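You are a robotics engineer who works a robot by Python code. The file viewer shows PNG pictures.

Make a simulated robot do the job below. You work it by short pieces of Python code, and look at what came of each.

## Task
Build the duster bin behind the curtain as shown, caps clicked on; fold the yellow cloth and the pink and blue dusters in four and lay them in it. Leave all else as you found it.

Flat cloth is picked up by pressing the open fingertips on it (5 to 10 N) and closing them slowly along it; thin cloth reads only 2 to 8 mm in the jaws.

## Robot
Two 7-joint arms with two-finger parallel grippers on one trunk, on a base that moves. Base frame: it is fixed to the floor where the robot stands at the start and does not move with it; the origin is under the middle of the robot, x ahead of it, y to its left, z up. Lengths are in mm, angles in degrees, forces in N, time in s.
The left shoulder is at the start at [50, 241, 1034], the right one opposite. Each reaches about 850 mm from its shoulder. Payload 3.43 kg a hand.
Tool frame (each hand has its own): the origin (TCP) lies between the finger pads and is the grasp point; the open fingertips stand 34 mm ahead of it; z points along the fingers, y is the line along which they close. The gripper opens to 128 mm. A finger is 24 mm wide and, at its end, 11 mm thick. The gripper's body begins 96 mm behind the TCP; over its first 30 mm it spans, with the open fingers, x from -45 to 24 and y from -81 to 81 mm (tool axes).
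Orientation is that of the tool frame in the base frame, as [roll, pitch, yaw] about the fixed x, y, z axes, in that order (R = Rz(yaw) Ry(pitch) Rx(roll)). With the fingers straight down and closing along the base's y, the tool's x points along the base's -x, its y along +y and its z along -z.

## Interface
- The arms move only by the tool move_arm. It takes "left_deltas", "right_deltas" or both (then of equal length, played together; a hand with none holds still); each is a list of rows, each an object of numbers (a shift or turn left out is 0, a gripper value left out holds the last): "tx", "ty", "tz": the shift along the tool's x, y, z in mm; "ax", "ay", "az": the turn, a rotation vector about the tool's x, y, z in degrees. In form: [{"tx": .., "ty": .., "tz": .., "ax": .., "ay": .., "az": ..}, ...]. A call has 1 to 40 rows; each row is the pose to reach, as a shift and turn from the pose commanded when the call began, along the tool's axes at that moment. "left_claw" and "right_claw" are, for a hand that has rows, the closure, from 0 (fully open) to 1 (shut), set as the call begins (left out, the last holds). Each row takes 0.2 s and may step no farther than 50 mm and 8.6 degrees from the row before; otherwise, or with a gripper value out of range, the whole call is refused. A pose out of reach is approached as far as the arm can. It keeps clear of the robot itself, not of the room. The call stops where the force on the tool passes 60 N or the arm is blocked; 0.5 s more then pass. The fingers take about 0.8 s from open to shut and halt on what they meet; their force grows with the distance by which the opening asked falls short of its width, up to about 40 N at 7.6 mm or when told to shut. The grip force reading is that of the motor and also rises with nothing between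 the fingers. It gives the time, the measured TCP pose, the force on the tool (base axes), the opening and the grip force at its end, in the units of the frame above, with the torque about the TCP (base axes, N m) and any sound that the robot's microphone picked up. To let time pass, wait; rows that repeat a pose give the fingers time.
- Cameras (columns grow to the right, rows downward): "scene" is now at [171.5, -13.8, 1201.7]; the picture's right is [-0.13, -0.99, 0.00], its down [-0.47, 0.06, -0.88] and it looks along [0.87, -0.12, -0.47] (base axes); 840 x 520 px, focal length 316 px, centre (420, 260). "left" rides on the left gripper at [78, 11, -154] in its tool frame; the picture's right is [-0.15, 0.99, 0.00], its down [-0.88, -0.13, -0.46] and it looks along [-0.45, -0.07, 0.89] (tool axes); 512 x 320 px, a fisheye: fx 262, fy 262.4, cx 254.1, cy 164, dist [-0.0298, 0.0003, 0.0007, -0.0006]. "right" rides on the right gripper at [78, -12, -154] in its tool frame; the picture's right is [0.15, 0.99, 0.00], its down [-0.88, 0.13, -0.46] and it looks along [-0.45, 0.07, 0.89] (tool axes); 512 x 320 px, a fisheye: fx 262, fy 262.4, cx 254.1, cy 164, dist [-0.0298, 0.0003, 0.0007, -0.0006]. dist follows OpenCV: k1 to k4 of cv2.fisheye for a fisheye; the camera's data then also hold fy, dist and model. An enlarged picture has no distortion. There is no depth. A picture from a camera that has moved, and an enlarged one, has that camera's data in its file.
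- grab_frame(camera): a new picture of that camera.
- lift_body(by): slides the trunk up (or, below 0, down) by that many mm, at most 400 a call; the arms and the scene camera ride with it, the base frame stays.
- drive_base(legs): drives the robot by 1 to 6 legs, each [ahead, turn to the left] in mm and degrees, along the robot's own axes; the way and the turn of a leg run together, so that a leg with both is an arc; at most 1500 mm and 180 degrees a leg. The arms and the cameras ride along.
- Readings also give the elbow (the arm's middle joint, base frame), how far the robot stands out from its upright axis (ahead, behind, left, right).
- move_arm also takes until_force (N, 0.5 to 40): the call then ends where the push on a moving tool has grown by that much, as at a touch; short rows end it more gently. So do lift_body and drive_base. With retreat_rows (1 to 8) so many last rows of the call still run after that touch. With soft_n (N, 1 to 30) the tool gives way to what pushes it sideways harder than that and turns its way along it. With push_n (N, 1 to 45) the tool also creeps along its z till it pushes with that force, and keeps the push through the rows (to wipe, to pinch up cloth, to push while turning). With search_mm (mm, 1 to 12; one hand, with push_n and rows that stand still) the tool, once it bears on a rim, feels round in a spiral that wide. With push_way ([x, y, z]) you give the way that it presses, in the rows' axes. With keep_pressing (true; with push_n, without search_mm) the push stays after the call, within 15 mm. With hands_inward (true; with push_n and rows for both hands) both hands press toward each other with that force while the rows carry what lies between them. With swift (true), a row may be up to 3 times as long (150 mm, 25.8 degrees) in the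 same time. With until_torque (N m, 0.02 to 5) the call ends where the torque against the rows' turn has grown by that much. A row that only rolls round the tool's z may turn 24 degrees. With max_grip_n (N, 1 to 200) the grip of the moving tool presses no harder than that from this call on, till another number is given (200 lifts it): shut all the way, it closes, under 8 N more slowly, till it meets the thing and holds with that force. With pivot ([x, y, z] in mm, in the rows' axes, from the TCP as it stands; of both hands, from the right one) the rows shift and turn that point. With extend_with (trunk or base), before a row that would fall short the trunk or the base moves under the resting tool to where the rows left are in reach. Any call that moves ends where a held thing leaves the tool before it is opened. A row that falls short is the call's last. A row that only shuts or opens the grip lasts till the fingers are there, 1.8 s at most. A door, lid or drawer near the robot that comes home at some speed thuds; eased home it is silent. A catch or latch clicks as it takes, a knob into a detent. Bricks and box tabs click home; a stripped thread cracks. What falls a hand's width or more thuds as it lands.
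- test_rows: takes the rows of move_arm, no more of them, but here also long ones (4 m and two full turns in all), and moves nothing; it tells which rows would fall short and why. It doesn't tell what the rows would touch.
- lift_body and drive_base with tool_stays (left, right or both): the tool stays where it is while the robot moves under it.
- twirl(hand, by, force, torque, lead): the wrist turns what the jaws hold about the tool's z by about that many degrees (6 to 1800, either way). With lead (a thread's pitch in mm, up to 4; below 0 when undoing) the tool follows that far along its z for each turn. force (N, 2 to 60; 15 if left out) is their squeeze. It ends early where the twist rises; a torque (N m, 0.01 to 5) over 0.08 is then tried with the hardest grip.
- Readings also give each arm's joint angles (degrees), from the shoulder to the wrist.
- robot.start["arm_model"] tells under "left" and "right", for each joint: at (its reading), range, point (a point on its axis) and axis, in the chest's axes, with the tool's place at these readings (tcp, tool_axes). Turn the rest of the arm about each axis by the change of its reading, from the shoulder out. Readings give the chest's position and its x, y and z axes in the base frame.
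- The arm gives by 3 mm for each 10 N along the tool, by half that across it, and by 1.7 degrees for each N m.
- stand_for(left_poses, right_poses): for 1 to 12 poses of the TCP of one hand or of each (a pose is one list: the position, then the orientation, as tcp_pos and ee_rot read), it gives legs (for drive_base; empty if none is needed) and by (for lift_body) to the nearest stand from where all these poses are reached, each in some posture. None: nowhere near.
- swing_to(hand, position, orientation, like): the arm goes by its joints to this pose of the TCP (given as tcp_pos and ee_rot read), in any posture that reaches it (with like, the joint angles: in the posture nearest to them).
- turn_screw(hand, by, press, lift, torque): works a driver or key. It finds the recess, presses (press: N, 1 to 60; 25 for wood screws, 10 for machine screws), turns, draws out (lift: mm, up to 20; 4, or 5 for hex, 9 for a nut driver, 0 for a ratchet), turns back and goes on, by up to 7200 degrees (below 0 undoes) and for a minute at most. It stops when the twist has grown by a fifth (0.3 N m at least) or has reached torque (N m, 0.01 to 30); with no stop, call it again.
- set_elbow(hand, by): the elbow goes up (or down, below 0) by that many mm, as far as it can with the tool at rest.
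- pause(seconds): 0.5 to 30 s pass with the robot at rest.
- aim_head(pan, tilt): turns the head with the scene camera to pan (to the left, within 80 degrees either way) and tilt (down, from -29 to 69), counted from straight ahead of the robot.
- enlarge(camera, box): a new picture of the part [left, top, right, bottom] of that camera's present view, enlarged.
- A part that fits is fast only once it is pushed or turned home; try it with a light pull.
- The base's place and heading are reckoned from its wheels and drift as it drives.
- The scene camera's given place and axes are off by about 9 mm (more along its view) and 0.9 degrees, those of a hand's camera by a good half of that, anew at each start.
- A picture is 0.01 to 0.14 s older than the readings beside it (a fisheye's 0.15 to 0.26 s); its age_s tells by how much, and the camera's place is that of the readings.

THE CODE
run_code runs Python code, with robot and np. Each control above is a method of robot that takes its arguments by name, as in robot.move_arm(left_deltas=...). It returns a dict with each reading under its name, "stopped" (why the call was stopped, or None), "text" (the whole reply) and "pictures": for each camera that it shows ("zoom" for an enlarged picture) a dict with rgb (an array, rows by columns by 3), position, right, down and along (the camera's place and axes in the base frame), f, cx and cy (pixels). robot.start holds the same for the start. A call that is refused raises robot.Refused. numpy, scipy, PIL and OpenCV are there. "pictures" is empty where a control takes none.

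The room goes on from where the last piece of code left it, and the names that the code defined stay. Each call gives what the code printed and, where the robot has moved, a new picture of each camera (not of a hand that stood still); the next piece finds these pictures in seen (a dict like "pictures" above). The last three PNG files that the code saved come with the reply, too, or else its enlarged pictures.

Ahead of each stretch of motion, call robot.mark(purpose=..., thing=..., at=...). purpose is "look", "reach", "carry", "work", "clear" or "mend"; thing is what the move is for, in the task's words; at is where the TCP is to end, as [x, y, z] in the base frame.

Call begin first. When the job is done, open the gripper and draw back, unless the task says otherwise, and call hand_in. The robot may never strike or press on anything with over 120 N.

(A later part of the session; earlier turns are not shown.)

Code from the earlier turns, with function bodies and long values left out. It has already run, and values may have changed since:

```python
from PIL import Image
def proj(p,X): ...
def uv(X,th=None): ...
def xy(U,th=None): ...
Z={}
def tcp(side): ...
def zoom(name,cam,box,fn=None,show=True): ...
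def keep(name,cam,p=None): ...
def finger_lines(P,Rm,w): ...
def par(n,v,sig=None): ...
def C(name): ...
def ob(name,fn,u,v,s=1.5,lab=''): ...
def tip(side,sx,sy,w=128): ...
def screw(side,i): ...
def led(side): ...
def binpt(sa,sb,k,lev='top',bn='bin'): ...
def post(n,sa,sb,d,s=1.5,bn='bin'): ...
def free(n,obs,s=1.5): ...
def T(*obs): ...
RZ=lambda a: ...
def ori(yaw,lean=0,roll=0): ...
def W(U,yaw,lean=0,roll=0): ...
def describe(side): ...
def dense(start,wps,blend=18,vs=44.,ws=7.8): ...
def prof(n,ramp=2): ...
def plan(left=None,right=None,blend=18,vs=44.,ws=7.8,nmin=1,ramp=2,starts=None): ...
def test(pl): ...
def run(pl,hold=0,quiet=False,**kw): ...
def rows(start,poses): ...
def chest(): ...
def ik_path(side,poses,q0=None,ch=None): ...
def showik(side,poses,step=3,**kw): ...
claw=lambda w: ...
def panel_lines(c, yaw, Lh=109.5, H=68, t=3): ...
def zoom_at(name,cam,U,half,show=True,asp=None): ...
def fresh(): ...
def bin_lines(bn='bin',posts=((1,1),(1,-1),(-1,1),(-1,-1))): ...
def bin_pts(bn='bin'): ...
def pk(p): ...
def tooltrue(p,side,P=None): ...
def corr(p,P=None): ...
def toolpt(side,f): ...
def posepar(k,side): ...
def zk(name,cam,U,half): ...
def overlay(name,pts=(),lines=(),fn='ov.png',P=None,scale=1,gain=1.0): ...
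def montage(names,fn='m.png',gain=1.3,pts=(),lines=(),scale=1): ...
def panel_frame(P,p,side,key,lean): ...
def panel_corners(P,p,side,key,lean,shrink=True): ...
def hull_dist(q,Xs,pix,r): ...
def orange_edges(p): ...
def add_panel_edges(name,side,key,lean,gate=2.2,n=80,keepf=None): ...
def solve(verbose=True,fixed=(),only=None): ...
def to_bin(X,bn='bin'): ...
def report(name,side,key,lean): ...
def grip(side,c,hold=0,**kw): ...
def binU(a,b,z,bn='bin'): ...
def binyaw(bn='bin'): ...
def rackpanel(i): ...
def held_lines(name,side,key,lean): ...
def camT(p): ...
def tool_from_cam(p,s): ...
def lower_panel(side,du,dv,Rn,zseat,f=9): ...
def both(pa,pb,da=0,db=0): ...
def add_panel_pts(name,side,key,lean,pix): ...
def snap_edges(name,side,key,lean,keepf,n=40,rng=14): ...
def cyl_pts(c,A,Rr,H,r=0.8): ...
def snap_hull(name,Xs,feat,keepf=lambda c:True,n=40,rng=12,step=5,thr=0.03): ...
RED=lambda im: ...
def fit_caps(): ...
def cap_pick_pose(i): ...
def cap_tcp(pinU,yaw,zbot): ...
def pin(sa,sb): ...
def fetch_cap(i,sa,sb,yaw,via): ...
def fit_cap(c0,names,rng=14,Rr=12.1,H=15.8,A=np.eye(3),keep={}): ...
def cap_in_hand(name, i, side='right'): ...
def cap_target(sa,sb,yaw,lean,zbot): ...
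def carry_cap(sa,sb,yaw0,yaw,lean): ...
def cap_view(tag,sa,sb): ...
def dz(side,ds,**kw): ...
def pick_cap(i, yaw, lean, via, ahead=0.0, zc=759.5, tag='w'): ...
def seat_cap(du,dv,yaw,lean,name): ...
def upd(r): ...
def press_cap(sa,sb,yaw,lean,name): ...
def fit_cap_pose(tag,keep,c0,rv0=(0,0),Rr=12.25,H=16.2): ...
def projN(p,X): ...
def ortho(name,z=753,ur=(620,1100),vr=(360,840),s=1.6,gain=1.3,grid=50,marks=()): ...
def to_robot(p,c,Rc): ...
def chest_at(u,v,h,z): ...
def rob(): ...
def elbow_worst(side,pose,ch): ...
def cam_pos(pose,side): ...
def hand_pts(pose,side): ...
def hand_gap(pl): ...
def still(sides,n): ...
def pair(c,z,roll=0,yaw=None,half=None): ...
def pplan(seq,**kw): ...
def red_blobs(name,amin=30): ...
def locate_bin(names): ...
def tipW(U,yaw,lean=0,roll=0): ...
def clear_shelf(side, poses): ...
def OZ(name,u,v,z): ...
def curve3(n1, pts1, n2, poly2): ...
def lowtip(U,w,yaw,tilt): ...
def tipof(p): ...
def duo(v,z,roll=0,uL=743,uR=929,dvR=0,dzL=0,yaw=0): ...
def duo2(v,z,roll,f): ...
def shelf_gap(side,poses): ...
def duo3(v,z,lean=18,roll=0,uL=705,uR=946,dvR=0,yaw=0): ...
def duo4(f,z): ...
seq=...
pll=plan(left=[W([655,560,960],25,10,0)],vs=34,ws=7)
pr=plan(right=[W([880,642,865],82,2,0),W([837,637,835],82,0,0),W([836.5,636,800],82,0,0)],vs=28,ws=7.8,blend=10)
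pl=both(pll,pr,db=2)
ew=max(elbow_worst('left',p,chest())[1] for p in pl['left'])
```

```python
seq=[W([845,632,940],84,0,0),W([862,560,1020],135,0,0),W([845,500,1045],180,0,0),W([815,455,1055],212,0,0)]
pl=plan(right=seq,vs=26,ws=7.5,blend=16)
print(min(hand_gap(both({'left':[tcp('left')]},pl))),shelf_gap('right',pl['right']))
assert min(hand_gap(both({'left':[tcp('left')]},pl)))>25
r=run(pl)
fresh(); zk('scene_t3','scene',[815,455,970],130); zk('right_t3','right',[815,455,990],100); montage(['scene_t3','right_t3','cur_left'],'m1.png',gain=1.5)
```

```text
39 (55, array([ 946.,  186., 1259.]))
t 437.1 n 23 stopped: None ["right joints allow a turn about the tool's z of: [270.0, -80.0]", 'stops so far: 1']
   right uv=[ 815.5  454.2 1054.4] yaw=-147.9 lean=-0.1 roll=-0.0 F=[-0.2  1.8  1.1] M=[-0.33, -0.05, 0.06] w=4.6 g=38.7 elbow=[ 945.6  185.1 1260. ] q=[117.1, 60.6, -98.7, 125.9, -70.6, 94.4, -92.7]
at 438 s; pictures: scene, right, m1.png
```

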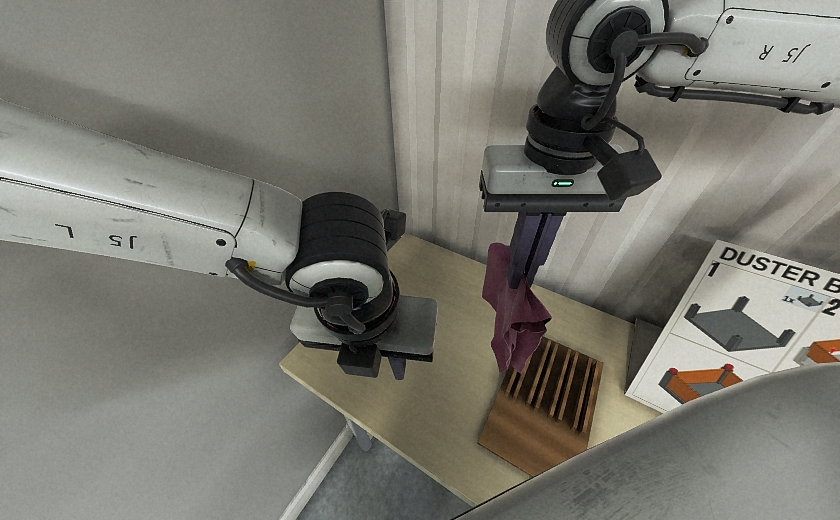

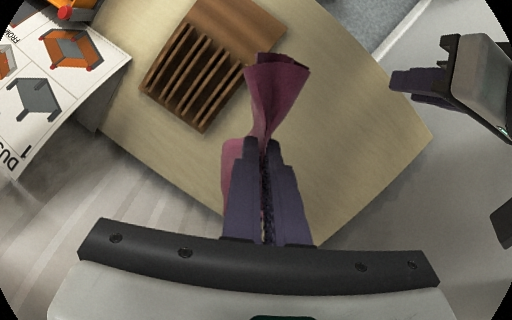

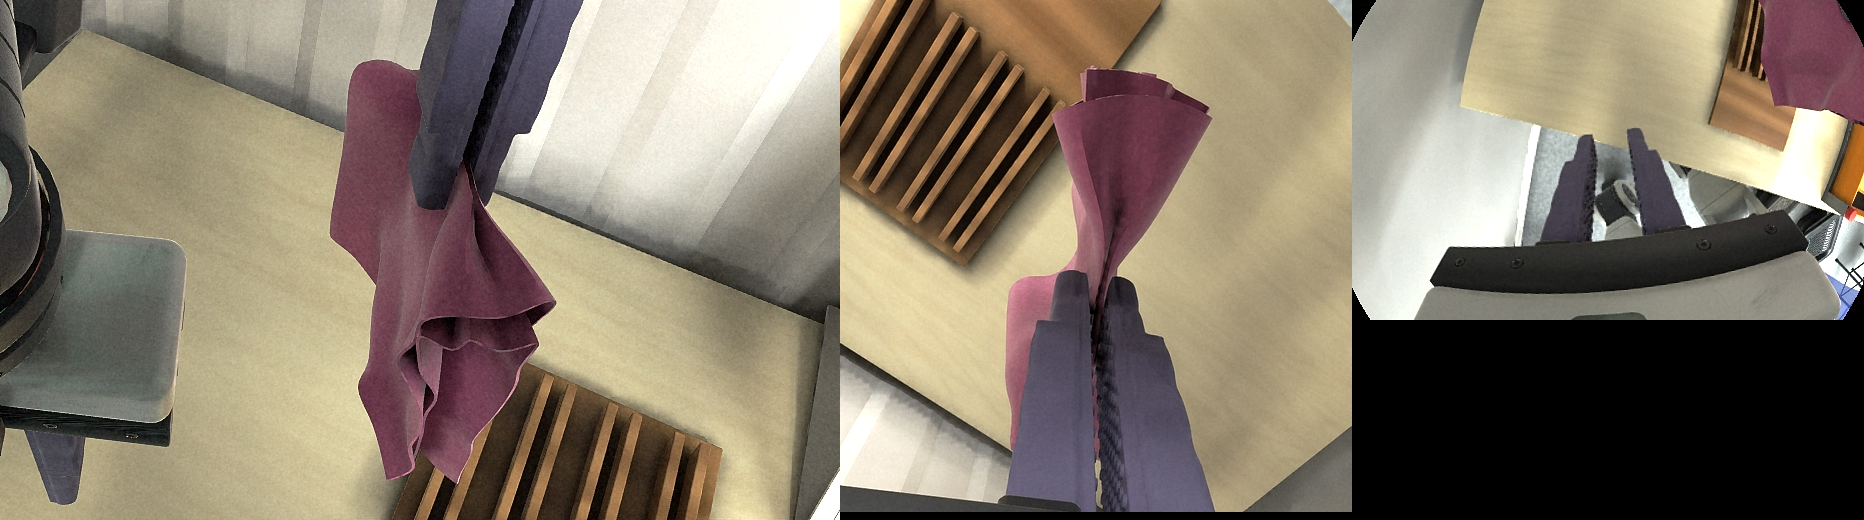

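```python
r=upd(robot.drive_base(legs=[[0,-54]])); print(r['stopped'],rob())
r=upd(robot.aim_head(pan=-40,tilt=46))
print(describe('right')); print(describe('left'))
fresh(); g=locate_bin(['cur_right','cur_left'])
zk('scene_t4','scene',[772,30,930],190); montage(['scene_t4','cur_right','cur_left'],'m1.png',gain=1.4)
seq=[tipW([768,-110,975],170,0,8),tipW([768,-198,945],177,0,18),tipW([768,-196,880],179,0,22),tipW([768,-150,872],180,0,24),tipW([768,-95,845],180,0,24),tipW([768,-45,822],180,0,22)]
pl=plan(right=seq,vs=28,blend=10)
test(pl); o=showik('right',pl['right']+[tipW([768,10,800],180,0,20)],step=3)
print(hand_gap({'left':[tcp('left')],'right':[tipW([768,10,800],180,0,20)]}))
```

```text
None (np.float64(419.20652515124743), np.float64(315.68595038521516), np.float64(-0.5300000000000011))
right uv=[ 763.3   71.6 1053.8] yaw=157.3 lean=-0.1 roll=0.0 F=[ 0.7 -1.   0.9] M=[-0.02, -0.05, 0.15] w=4.6 g=38.5 elbow=[ 618.4 -190.2 1260. ] q=[117.0, 60.5, -98.6, 126.0, -70.6, 94.4, -92.5]
left uv=[757.3 262.9 959.9] yaw=-29.7 lean=9.8 roll=0.1 F=[-1.9  0.2 -1.8] M=[-0.11, -0.27, 0.16] w=25.7 g=0.0 elbow=[ 737.8  540.2 1346. ] q=[122.7, 1.3, -115.5, 113.3, -76.2, 54.5, 74.1]
cur_right (-1, 1) [655.   78.9] [-1.7 -1.1] 240
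cur_right (-1, -1) [ 656.3 -149.9] [-0.8  0.5] 192
cur_right (1, -1) [ 884.4 -149.4] [-3.2  0.6] 161
cur_left (-1, 1) [659.4  82.4] [2.7 2.4] 229
20 rows: every row is in reach
0 tcp [ 764.   63. 1052.] q [117.  62. -99. 126. -71.  95. -94.] elb [ 613. -194. 1257.] wr [ 764.   65. 1288.] err 0.0
3 tcp [ 766.   -8. 1034.] q [ 116.   72. -102.  125.  -78.   99. -111.] elb [ 572. -218. 1233.] wr [ 769.    7. 1269.] err 0.0
6 tcp [ 768.  -87. 1013.] q [ 114.   81. -104.  121.  -86.  102. -130.] elb [ 531. -232. 1210.] wr [ 774.  -58. 1248.] err 0.0
9 tcp [ 769. -164.  986.] q [ 112.   86. -107.  117.  -99.  102. -146.] elb [ 505. -237. 1195.] wr [ 774. -102. 1214.] err 0.0
12 tcp [ 768. -181.  917.] q [ 104.   85. -115.  118. -112.   93. -145.] elb [ 510. -237. 1189.] wr [ 770.  -94. 1137.] err 0.0
15 tcp [ 768. -106.  888.] q [  99.   73. -117.  124. -113.   92. -127.] elb [ 573. -221. 1193.] wr [ 768.  -10. 1104.] err 0.0
18 tcp [768. -41. 857.] q [  93.   62. -117.  124. -113.   90. -114.] elb [ 630. -194. 1185.] wr [ 768.   49. 1076.] err 0.0
20 tcp [768.  22. 832.] q [  88.   51. -115.  122. -112.   88. -104.] elb [ 675. -160. 1169.] wr [ 768.  102. 1054.] err 0.0
[40]
at 442 s; pictures: scene, right, left, m1.png
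```

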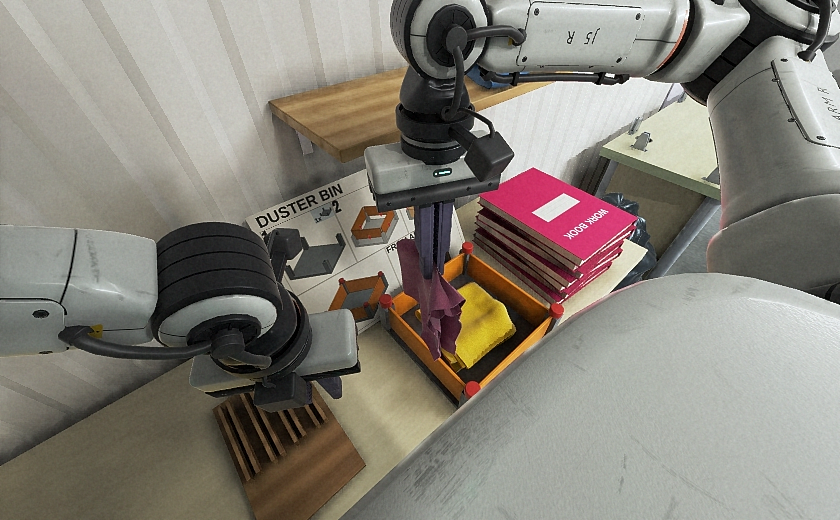

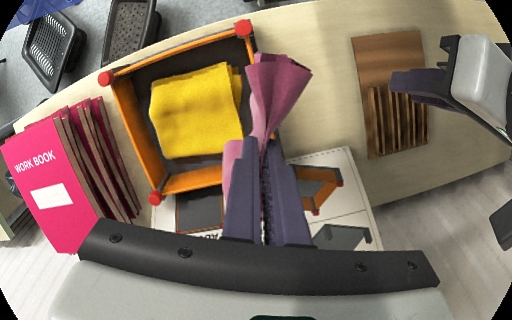

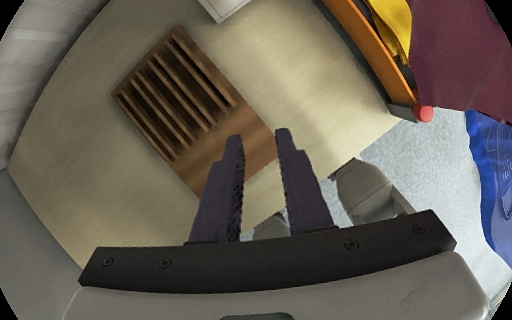

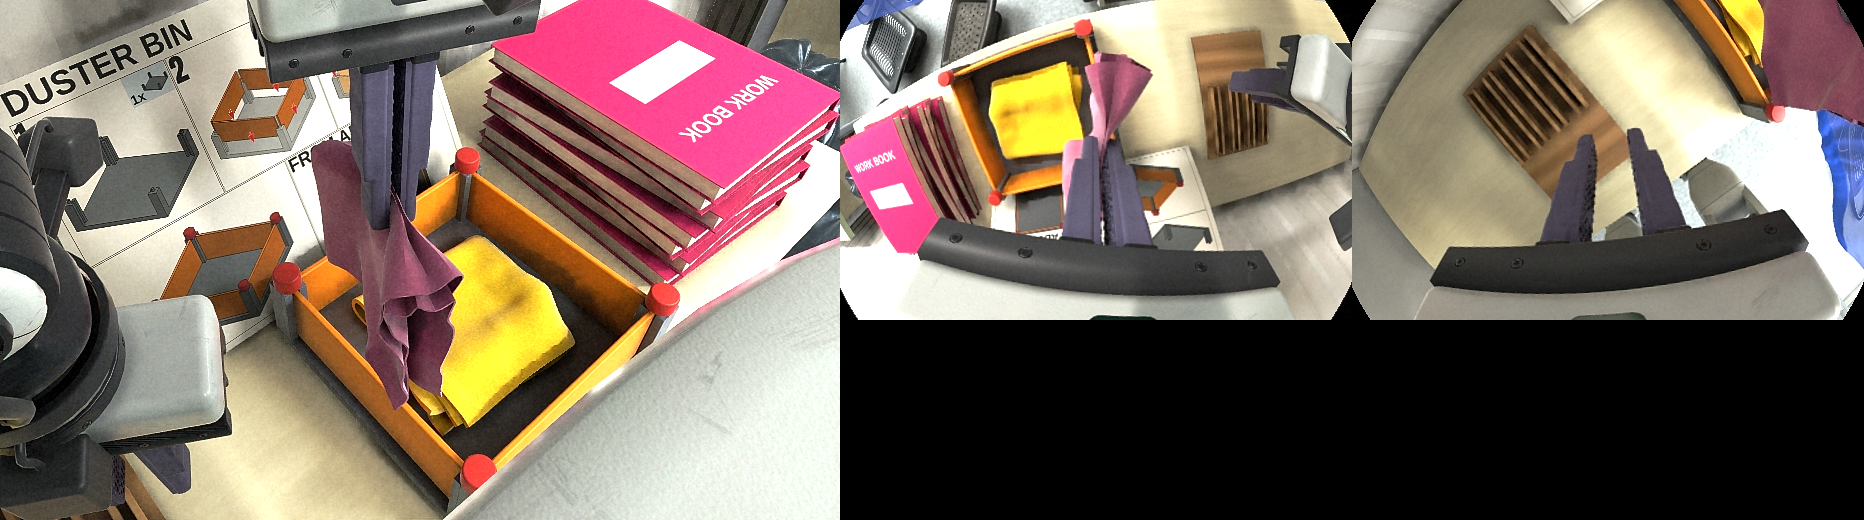

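```python
seq=[tipW([773,-110,975],170,0,8),tipW([773,-200,948],177,0,18),tipW([773,-197,878],179,0,22),tipW([773,-150,872],180,0,24),tipW([773,-95,845],180,0,24),tipW([773,-45,822],180,0,22),tipW([773,-10,806],180,0,22)]
pl=plan(right=seq,vs=26,blend=9)
r=run(pl)
fresh()
zk('scene_t5','scene',[772,-35,800],120); zk('right_t5','right',[772,-50,800],120)
montage(['scene_t5','right_t5'],'m.png')
```

```text
t 447.2 n 23 stopped: None ["right joints allow a turn about the tool's z of: [290.0, -70.0]", 'stops so far: 1']
   right uv=[772.9   3.2 837.7] yaw=179.9 lean=-0.1 roll=21.9 F=[ 0.5 -1.   2.1] M=[0.12, -0.06, 0.07] w=4.3 g=37.8 elbow=[ 668.8 -165.7 1174. ] q=[88.9, 52.5, -115.8, 121.9, -112.1, 88.9, -106.5]
at 447 s; pictures: scene, right, m.png
```

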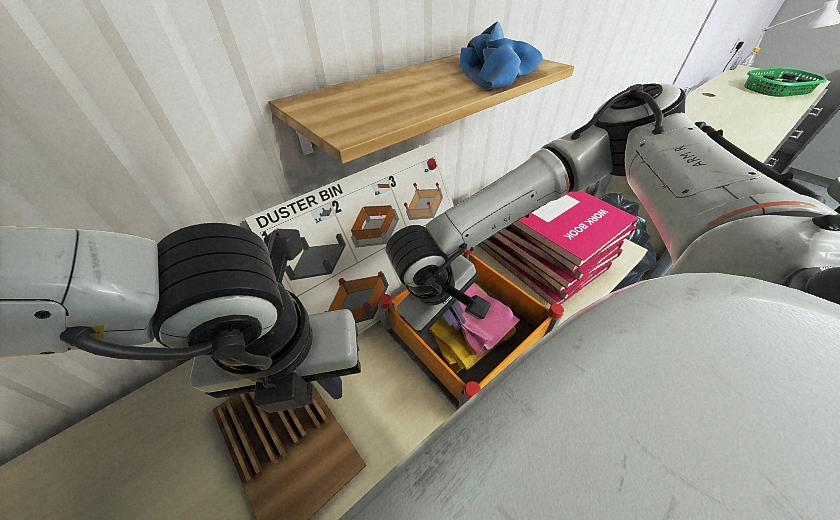

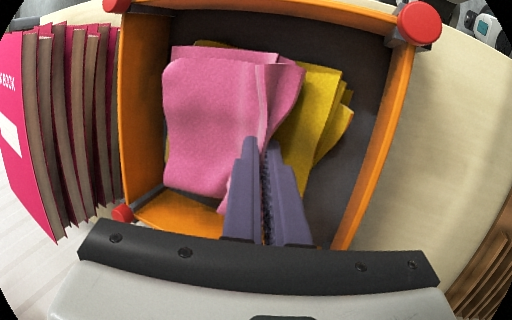

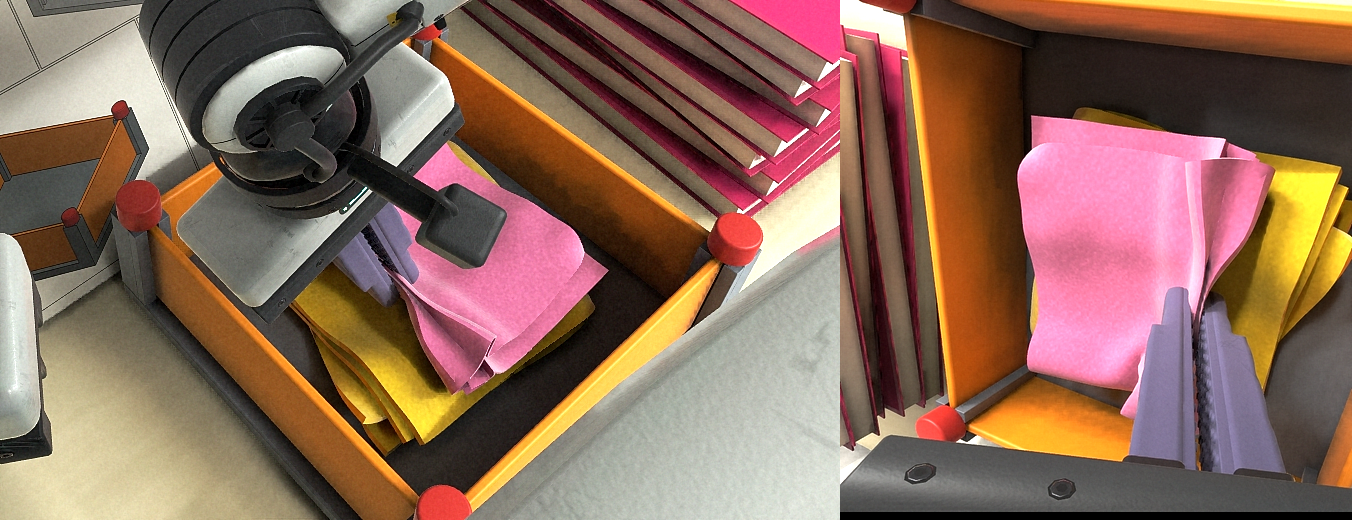

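```python
robot.mark(purpose='clear',thing='pink duster',at=[float(x) for x in W([760,-20,960],170,0,0)[0]])
r=grip('right',claw(36),quiet=True)
keep('right_t6a','right')
seq=[tipW([773,8,812],180,0,19),tipW([773,24,824],180,0,14),tipW([770,22,870],178,0,8),W([760,-20,960],170,0,0)]
pl=plan(right=seq,vs=22,blend=6)
print(min(hand_gap(both({'left':[tcp('left')]},pl))))
r=run(pl)
fresh()
zk('scene_t6','scene',[772,-35,800],100); zk('right_t6','right',[772,-35,800],85)
montage(['scene_t6','right_t6','right_t6a'],'m.png')
```

```text
49
t 450.5 n 10 stopped: None ["right joints allow a turn about the tool's z of: [290.0, -50.0]", 'stops so far: 1']
   right uv=[760.3 -19.8 960.3] yaw=170.3 lean=0.4 roll=0.0 F=[0.3 1.6 0.5] M=[-0.36, -0.1, -0.06] w=36.3 g=0.0 elbow=[ 546.5 -229.5 1199. ] q=[101.2, 78.5, -100.0, 127.1, -87.4, 89.6, -122.3]
at 450 s; pictures: scene, right, m.png
```

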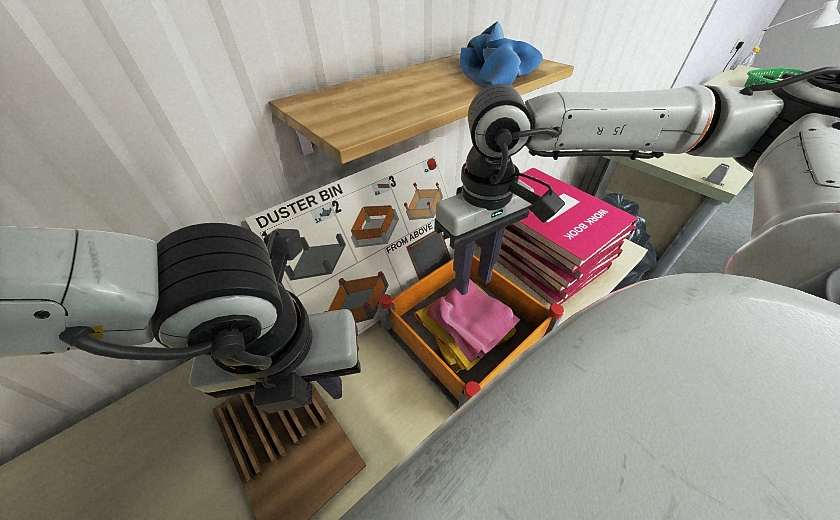

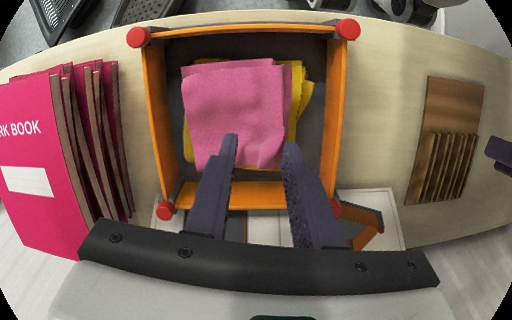

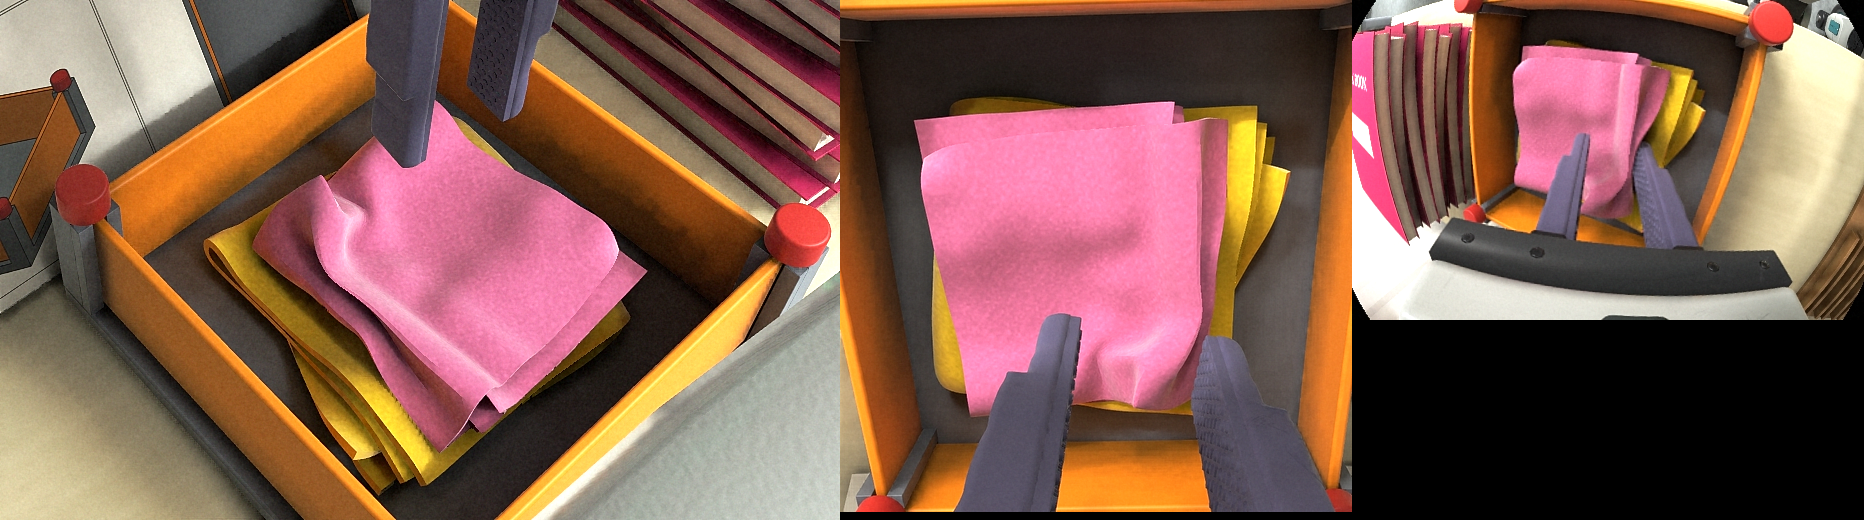

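```python
print('near top crease',T(('scene_t6',488,394),('right_t6',330,121)))
print('near low crease',T(('scene_t6',437,450),('right_t6',387,120)))
print('corner',T(('scene_t6',647,270),('right_t6',75,120)))
print('far top',T(('scene_t6',322,177),('right_t6',297,404)))
print('yellow corner',T(('scene_t6',426,487),('right_t6',417,106)))
zk('scene_u1','scene',[960,-310,1205],62)
montage(['scene_u1','as_blue'],'m.png',gain=1.5)
for k in ('A_scene','B_scene','S0_scene','ai_scene'):
    print(k,uv(Z[k]['position']),proj(C(k),xy(np.array([960,-310,1200.]))).round())
```

```text
near top crease (array([701.8,  -2.9, 806.6]), [1.0, 1.0])
near low crease (array([703.7,  24.3, 786.7]), [1.2, 1.2])
corner (array([ 699.6, -114.6,  796.8]), [0.7, 0.7])
far top (array([827.6, -19.1, 824.2]), [0.3, 0.3])
yellow corner (array([697.5,  38.2, 781. ]), [0.2, 0.2])
A_scene [ 522.5  169.8 1177.7] [688. -35.]
B_scene [ 522.9  169.7 1178.4] [688. -35.]
S0_scene [ 157.9   68.2 1201.7] [781.  97.]
ai_scene [ 521.9  244.4 1314.1] [1106.   71.]
at 450 s; pictures: m.png
```

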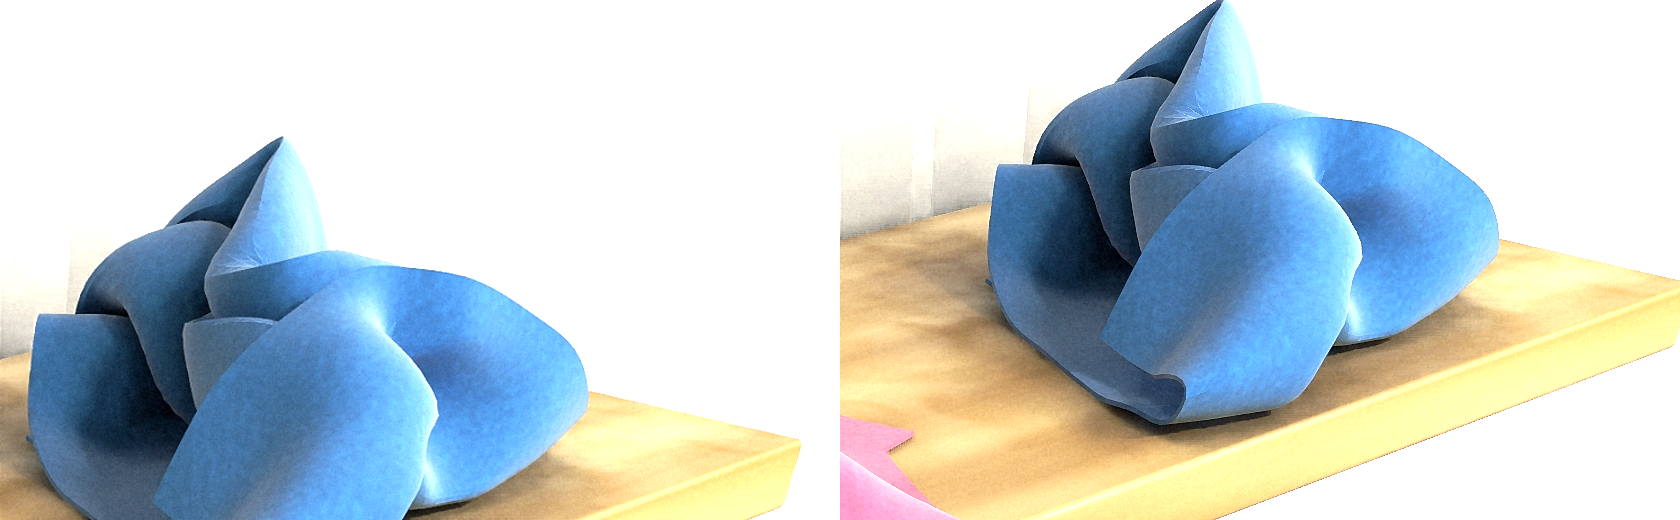

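```python
zk('scene_u2','scene',[945,-290,1185],55)
for nm,px,zs in [('Ubottom',(322,424),(1160,)),('lowhem',(240,385),(1161,)),('back',(150,290),(1161,)),('K1',(262,335),(1175,1185,1195)),('Utop',(335,376),(1175,1180)),('K2',(158,165),(1200,1215)),('frontright',(440,410),(1160,)),('right',(530,343),(1160,))]:
    print(nm,[OZ('as_blue',*px,z).round() for z in zs])
montage(['scene_u2'],'m.png',gain=1.5,scale=1.6)
```

```text
Ubottom [array([ 913., -182., 1160.])]
lowhem [array([ 948., -187., 1161.])]
back [array([1029., -234., 1161.])]
K1 [array([ 940., -185., 1175.]), array([ 916., -156., 1185.]), array([ 891., -128., 1195.])]
Utop [array([ 904., -174., 1175.]), array([ 893., -159., 1180.])]
K2 [array([1006., -209., 1200.]), array([ 955., -155., 1215.])]
frontright [array([ 900., -215., 1160.])]
right [array([ 920., -281., 1160.])]
at 450 s; pictures: m.png
```

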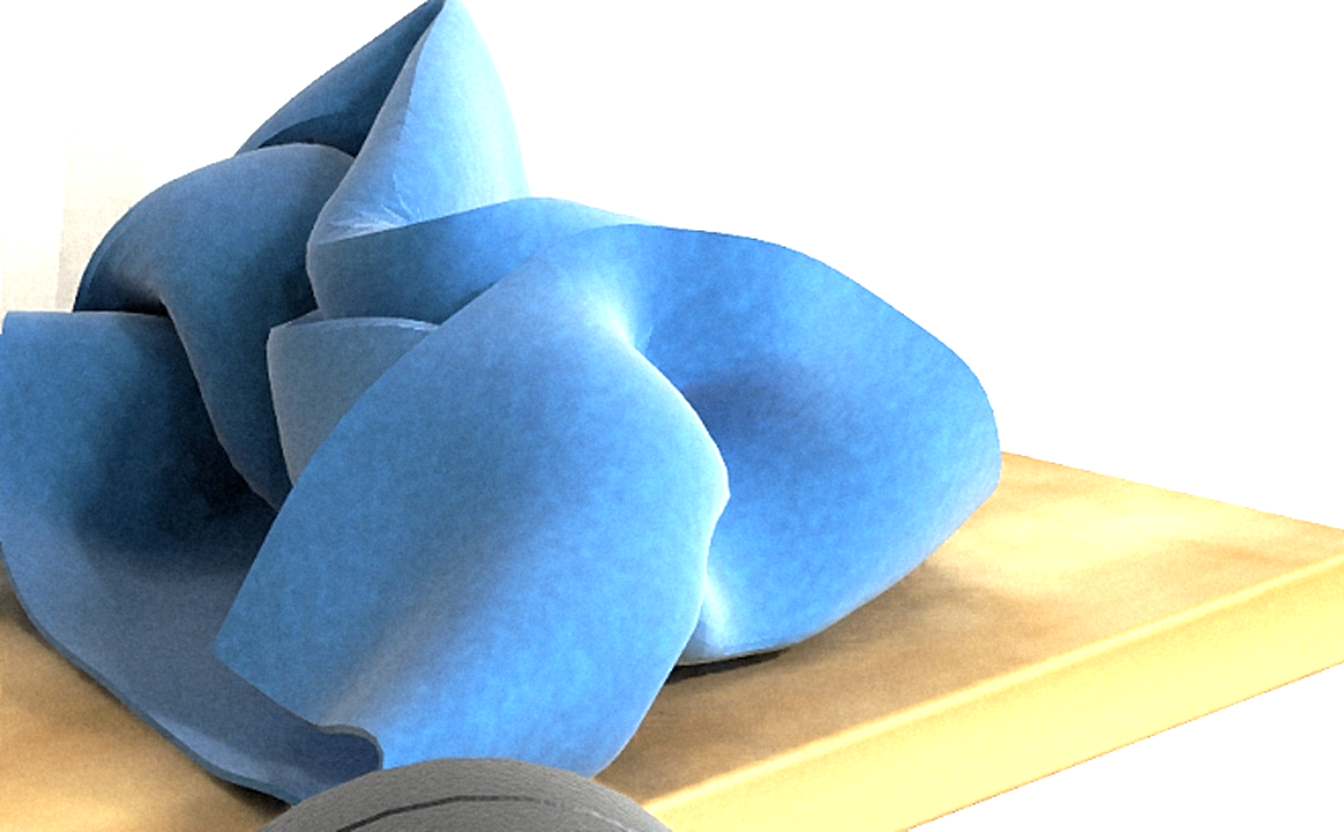

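```python
seq=[W([760,-50,1120],120,0,-12),W([790,-75,1255],70,0,-32),tipW([890,-125,1245],38,0,-48)]
pl=plan(right=seq,vs=42,blend=18)
test(pl); o=showik('right',pl['right'],step=3)
print(min(hand_gap(both({'left':[tcp('left')]},pl))))
def dbox(p,lo,hi): return np.linalg.norm(np.maximum(np.maximum(np.array(lo)-p,p-np.array(hi)),0))
print([round(min(dbox(uv(a),[880,-430,1139],[1110,118,1161])-r_ for a,r_ in zip(*hand_pts(p,'right')))) for p in pl['right']])
```

```text
21 rows: every row is in reach
0 tcp [760. -21. 968.] q [ 102.   79.  -99.  127.  -86.   90. -121.] elb [ 542. -230. 1199.] wr [ 760.  -24. 1204.] err 0.0
3 tcp [ 760.  -33. 1029.] q [ 109.   84.  -93.  126.  -79.   96. -105.] elb [ 518. -235. 1203.] wr [ 746.  -48. 1264.] err 0.0
6 tcp [ 760.  -46. 1098.] q [116.  85. -87. 123. -73. 103. -86.] elb [ 506. -236. 1208.] wr [ 725.  -69. 1330.] err 0.0
9 tcp [ 768.  -57. 1158.] q [123.  84. -82. 121. -73. 107. -65.] elb [ 509. -235. 1218.] wr [ 698.  -70. 1383.] err 0.0
12 tcp [ 781.  -67. 1214.] q [128.  79. -79. 120. -79. 112. -45.] elb [ 525. -230. 1238.] wr [ 678.  -52. 1426.] err 0.0
15 tcp [ 804.  -80. 1257.] q [139.  72. -88. 117. -88. 114. -26.] elb [ 542. -218. 1274.] wr [ 684.  -21. 1451.] err 0.0
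18 tcp [ 857.  -99. 1265.] q [ 139.   62.  -98.  113. -103.  114.  -10.] elb [ 575. -195. 1306.] wr [ 742.   21. 1433.] err 0.0
20 tcp [ 874. -105. 1268.] q [ 139.   58. -103.  110. -107.  114.   -4.] elb [ 587. -183. 1319.] wr [ 767.   33. 1426.] err 0.0
138
[65, 72, 71, 66, 64, 67, 76, 81, 76, 72, 69, 69, 72, 79, 86, 82, 75, 69, 67, 66, 67]
at 450 s; pictures: scene
```

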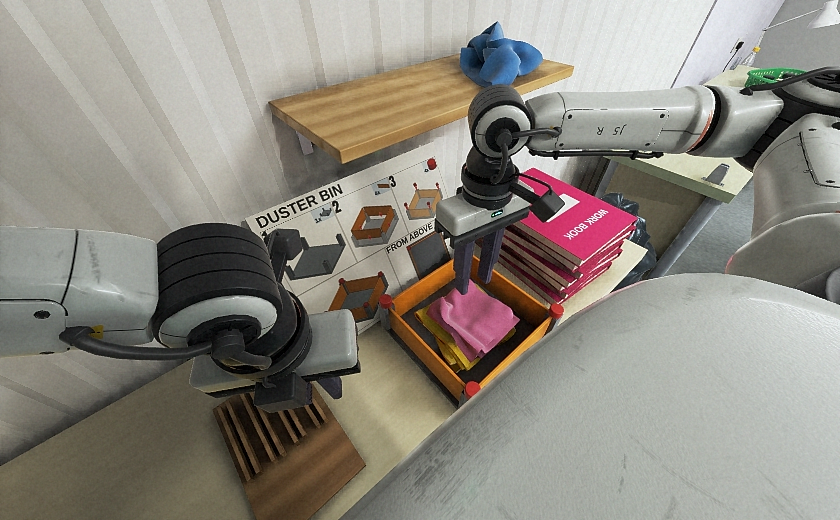

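```python
robot.mark(purpose='reach',thing='blue duster',at=[float(x) for x in tipW([935,-190,1180],38,0,-50)[0]])
r=run(pl)
fresh()
zk('right_u3','right',[960,-230,1190],80); zk('scene_u3','scene',[945,-215,1190],55); zk('right_u4','right',[930,-185,1175],40)
montage(['right_u3','right_u4','scene_u3'],'m.png',gain=1.6)
print(uv(C('right_u3')['position']))
```

```text
t 455.0 n 21 stopped: None ["right joints allow a turn about the tool's z of: [170.0, -170.0]", 'stops so far: 1']
   right uv=[ 873.8 -104.7 1267.8] yaw=37.8 lean=-0.2 roll=-48.4 F=[ 1.6 -0.9  1.4] M=[0.15, 0.07, -0.01] w=36.3 g=0.1 elbow=[ 591.  -183.2 1315. ] q=[137.0, 58.4, -100.3, 109.8, -108.2, 115.3, -4.1]
[ 860.    49.9 1361.6]
at 455 s; pictures: scene, right, m.png
```

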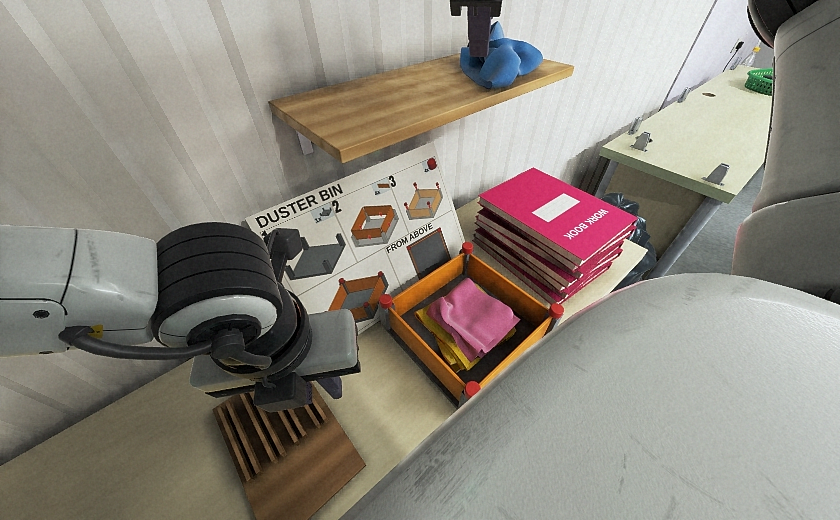

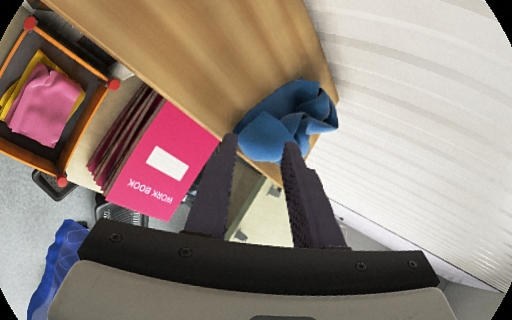

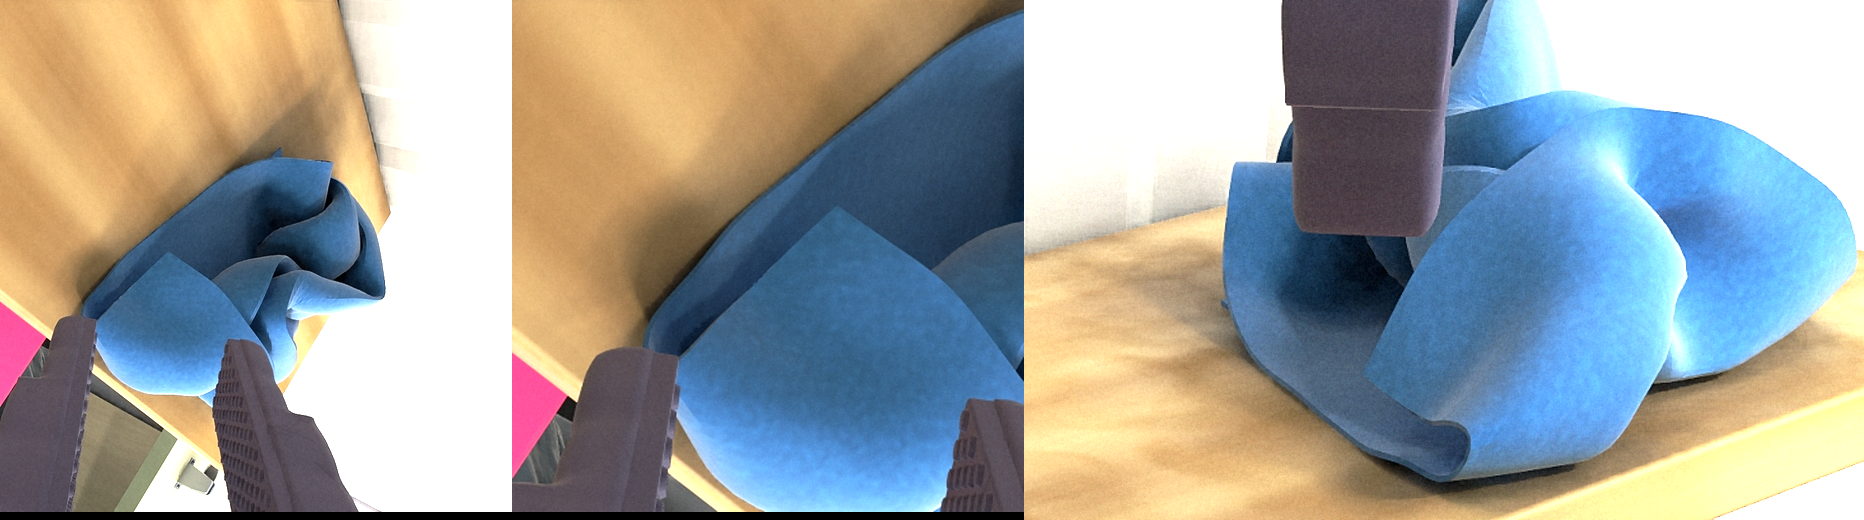

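```python
print('K1',T(('right_u4',325,207),('scene_u3',340,374)))
print('K2',T(('right_u3',332,162),('scene_u3',212,162)))
for x in curve3('scene_u3',[(352,345),(368,315),(392,272),(425,228),(465,187)],'right_u4',[(325,207),(360,230),(400,256),(440,290),(480,335),(512,375)]): print('hem2',x)
for x in curve3('scene_u3',[(360,392),(385,410),(405,422),(430,424),(444,440)],'right_u4',[(325,207),(290,240),(250,277),(200,325),(168,355)]): print('hem1',x)
print([OZ('right_u4',*p,1160).round() for p in[(135,340),(180,270),(240,200),(300,155),(380,90)]])
print([OZ('scene_u3',*p,1160).round() for p in[(415,481),(345,450),(280,405),(235,365)]])
print('shelf edge',OZ('right_u4',0,320,1159),OZ('right_u4',70,375,1159),OZ('scene_u3',600,495,1159))
```

```text
K1 (array([ 950.8, -198.8, 1170. ]), [0.1, 0.1])
K2 (array([1041.5, -247.8, 1189.5]), [0.2, 0.2])
hem2 (array([ 950.3, -201.4, 1175.5]), np.float64(0.4))
hem2 (array([ 950.4, -205.7, 1180.6]), np.float64(0.4))
hem2 (array([ 949.7, -211.4, 1188.1]), np.float64(0.5))
hem2 (array([ 948.1, -218.9, 1195.6]), np.float64(0.2))
hem2 (array([ 945.8, -227.9, 1202.3]), np.float64(0.1))
hem1 (array([ 944. , -198.5, 1167.9]), np.float64(0.3))
hem1 (array([ 933.7, -195.4, 1167. ]), np.float64(0.3))
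hem1 (array([ 924.6, -191.5, 1167.3]), np.float64(0.6))
hem1 (array([ 907.1, -178.4, 1173.3]), np.float64(0.3))
hem1 (array([ 906.4, -182.8, 1169.5]), np.float64(2.1))
[array([ 907., -183., 1160.]), array([ 923., -183., 1160.]), array([ 942., -187., 1160.]), array([ 958., -196., 1160.]), array([ 982., -207., 1160.])]
[array([ 913., -183., 1160.]), array([ 937., -187., 1160.]), array([ 968., -199., 1160.]), array([ 996., -214., 1160.])]
shelf edge [ 893.1 -150.9 1159. ] [ 893.4 -173.8 1159. ] [ 882.5 -207.9 1159. ]
at 455 s; pictures: none, as the robot has not moved
```

```python
zk('right_u5','right',[1012,-232,1172],30); zk('scene_u5','scene',[1012,-232,1175],22)
montage(['right_u5','scene_u5'],'m.png',gain=2.2)
```

```text
at 455 s; pictures: m.png
```

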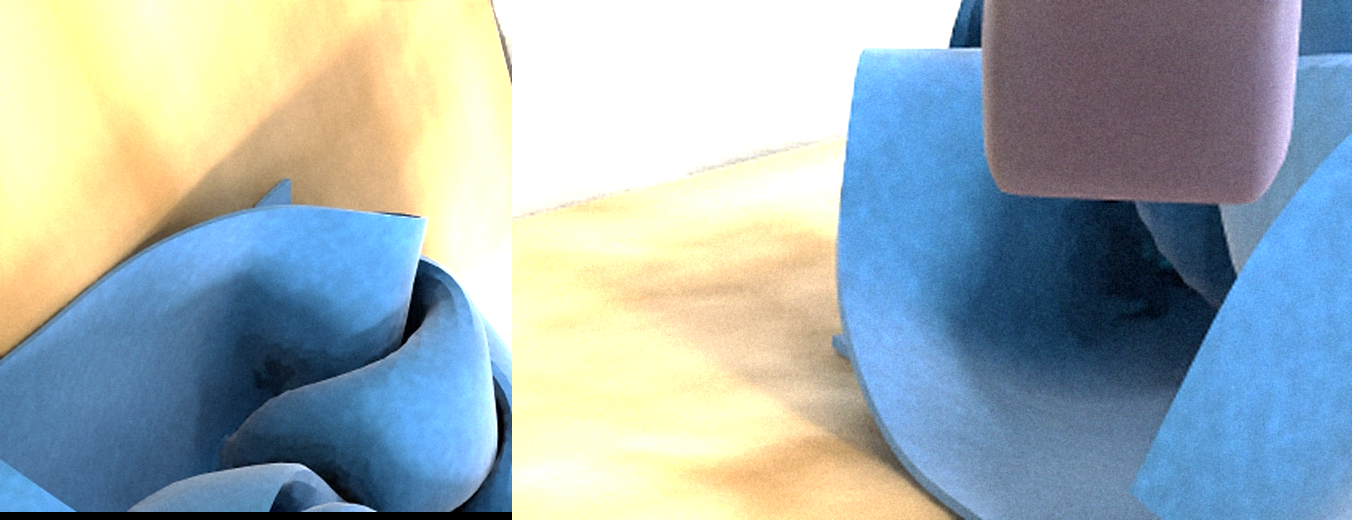

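```python
def finger_lines(pose,w,L=40):
    P,Rm=pose; out=[]
    for s in(-1,1):
        c=[P+Rm@np.array([x,s*y,34.]) for x,y in[(-12,w/2),(12,w/2),(12,w/2+11),(-12,w/2+11)]]
        out+=[(c[i],c[(i+1)%4]) for i in range(4)]+[(c[i],c[i]-Rm[:,2]*L) for i in(0,1)]
    return out
G=tipW([927,-219,1174],88,-32,-6)
montage(['right_u3','scene_u3'],'m.png',gain=1.6,lines=finger_lines(G,62))
print('grey tip',T(('right_u3',215,279),('scene_u3',383,245)))
print('front wall',[OZ('scene_u3',*p,z).round() for p,z in[((585,445),1165),((660,280),1190),((600,170),1205)]])
seq=[tipW([915,-165,1245],75,-25,-15),tipW([926,-195,1212],88,-32,-6),G]
pl=plan(right=seq,vs=22,ws=7,blend=8); test(pl); o=showik('right',pl['right'],step=3)
```

```text
grey tip (array([ 949.2, -206.3, 1193.9]), [0.3, 0.3])
front wall [array([ 893., -215., 1165.]), array([ 902., -243., 1190.]), array([ 928., -251., 1205.])]
14 rows: every row is in reach
0 tcp [ 875. -107. 1268.] q [ 139.   58. -103.  109. -107.  114.   -6.] elb [ 588. -182. 1320.] wr [ 770.   31. 1428.] err 0.0
3 tcp [ 888. -122. 1271.] q [ 139.   56. -103.   97. -102.  114.  -28.] elb [ 595. -176. 1325.] wr [ 803.    1. 1453.] err 0.0
6 tcp [ 902. -140. 1273.] q [ 139.   50. -108.   82.  -97.  114.  -52.] elb [ 611. -157. 1341.] wr [ 848.  -28. 1474.] err 0.0
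9 tcp [ 918. -167. 1253.] q [ 136.   46. -114.   72.  -97.  113.  -75.] elb [ 630. -141. 1345.] wr [ 893.  -48. 1456.] err 0.0
12 tcp [ 924. -197. 1208.] q [ 133.   50. -117.   75. -100.  108.  -79.] elb [ 627. -157. 1324.] wr [ 904.  -72. 1408.] err 0.0
13 tcp [ 924. -201. 1203.] q [ 133.   51. -117.   75. -101.  108.  -79.] elb [ 626. -159. 1322.] wr [ 904.  -76. 1402.] err 0.0
at 455 s; pictures: scene, m.png
```

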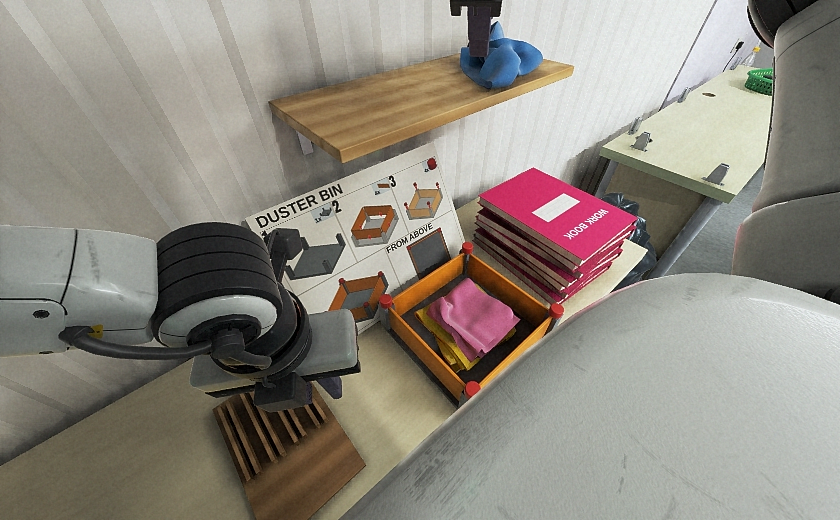

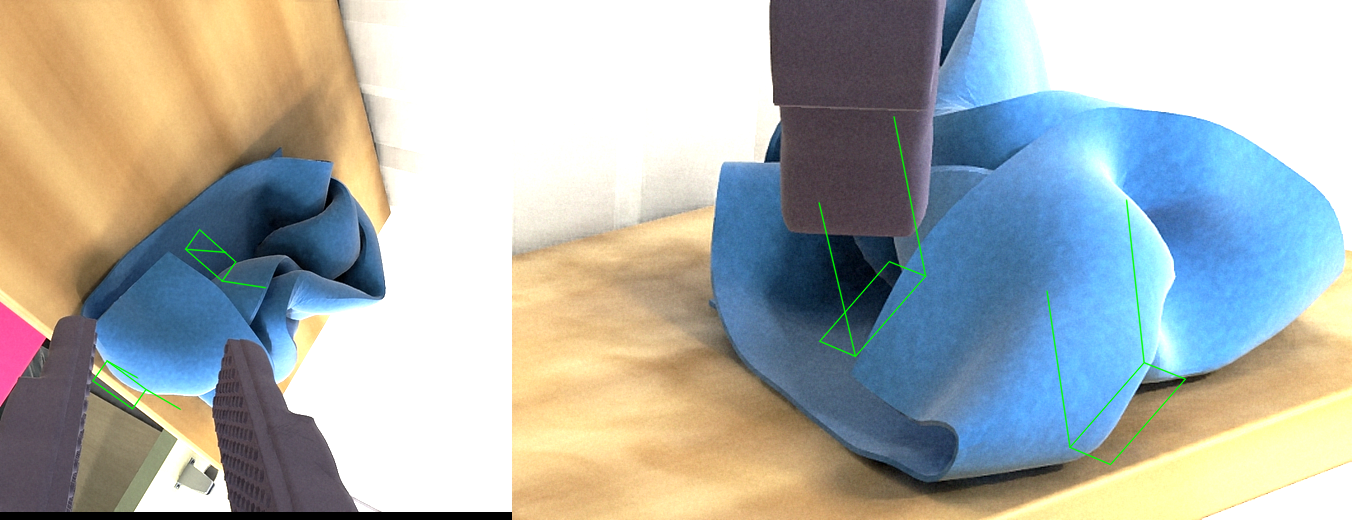

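```python
G=tipW([923,-216,1175],88,-32,-6)
seq=[tipW([912,-163,1245],75,-25,-15),tipW([922,-192,1213],88,-32,-6),G]
pl=plan(right=seq,vs=22,ws=7,blend=8)
r=run(pl,right_claw=claw(68))
fresh()
zk('right_u6','right',[925,-216,1180],70); zk('scene_u6','scene',[930,-215,1190],45)
montage(['right_u6','scene_u6'],'m.png',gain=1.8)
```

```text
t 458.2 n 14 stopped: None ["right joints allow a turn about the tool's z of: [250.0, -90.0]", 'stops so far: 1']
   right uv=[ 919.8 -197.8 1203.2] yaw=91.4 lean=-31.8 roll=-5.1 F=[1.5 0.9 0.8] M=[-0.24, 0.24, 0.02] w=68.3 g=0.2 elbow=[ 619. -157. 1334.] q=[137.3, 50.0, -123.6, 76.5, -96.4, 105.4, -77.8]
at 458 s; pictures: scene, right, m.png
```

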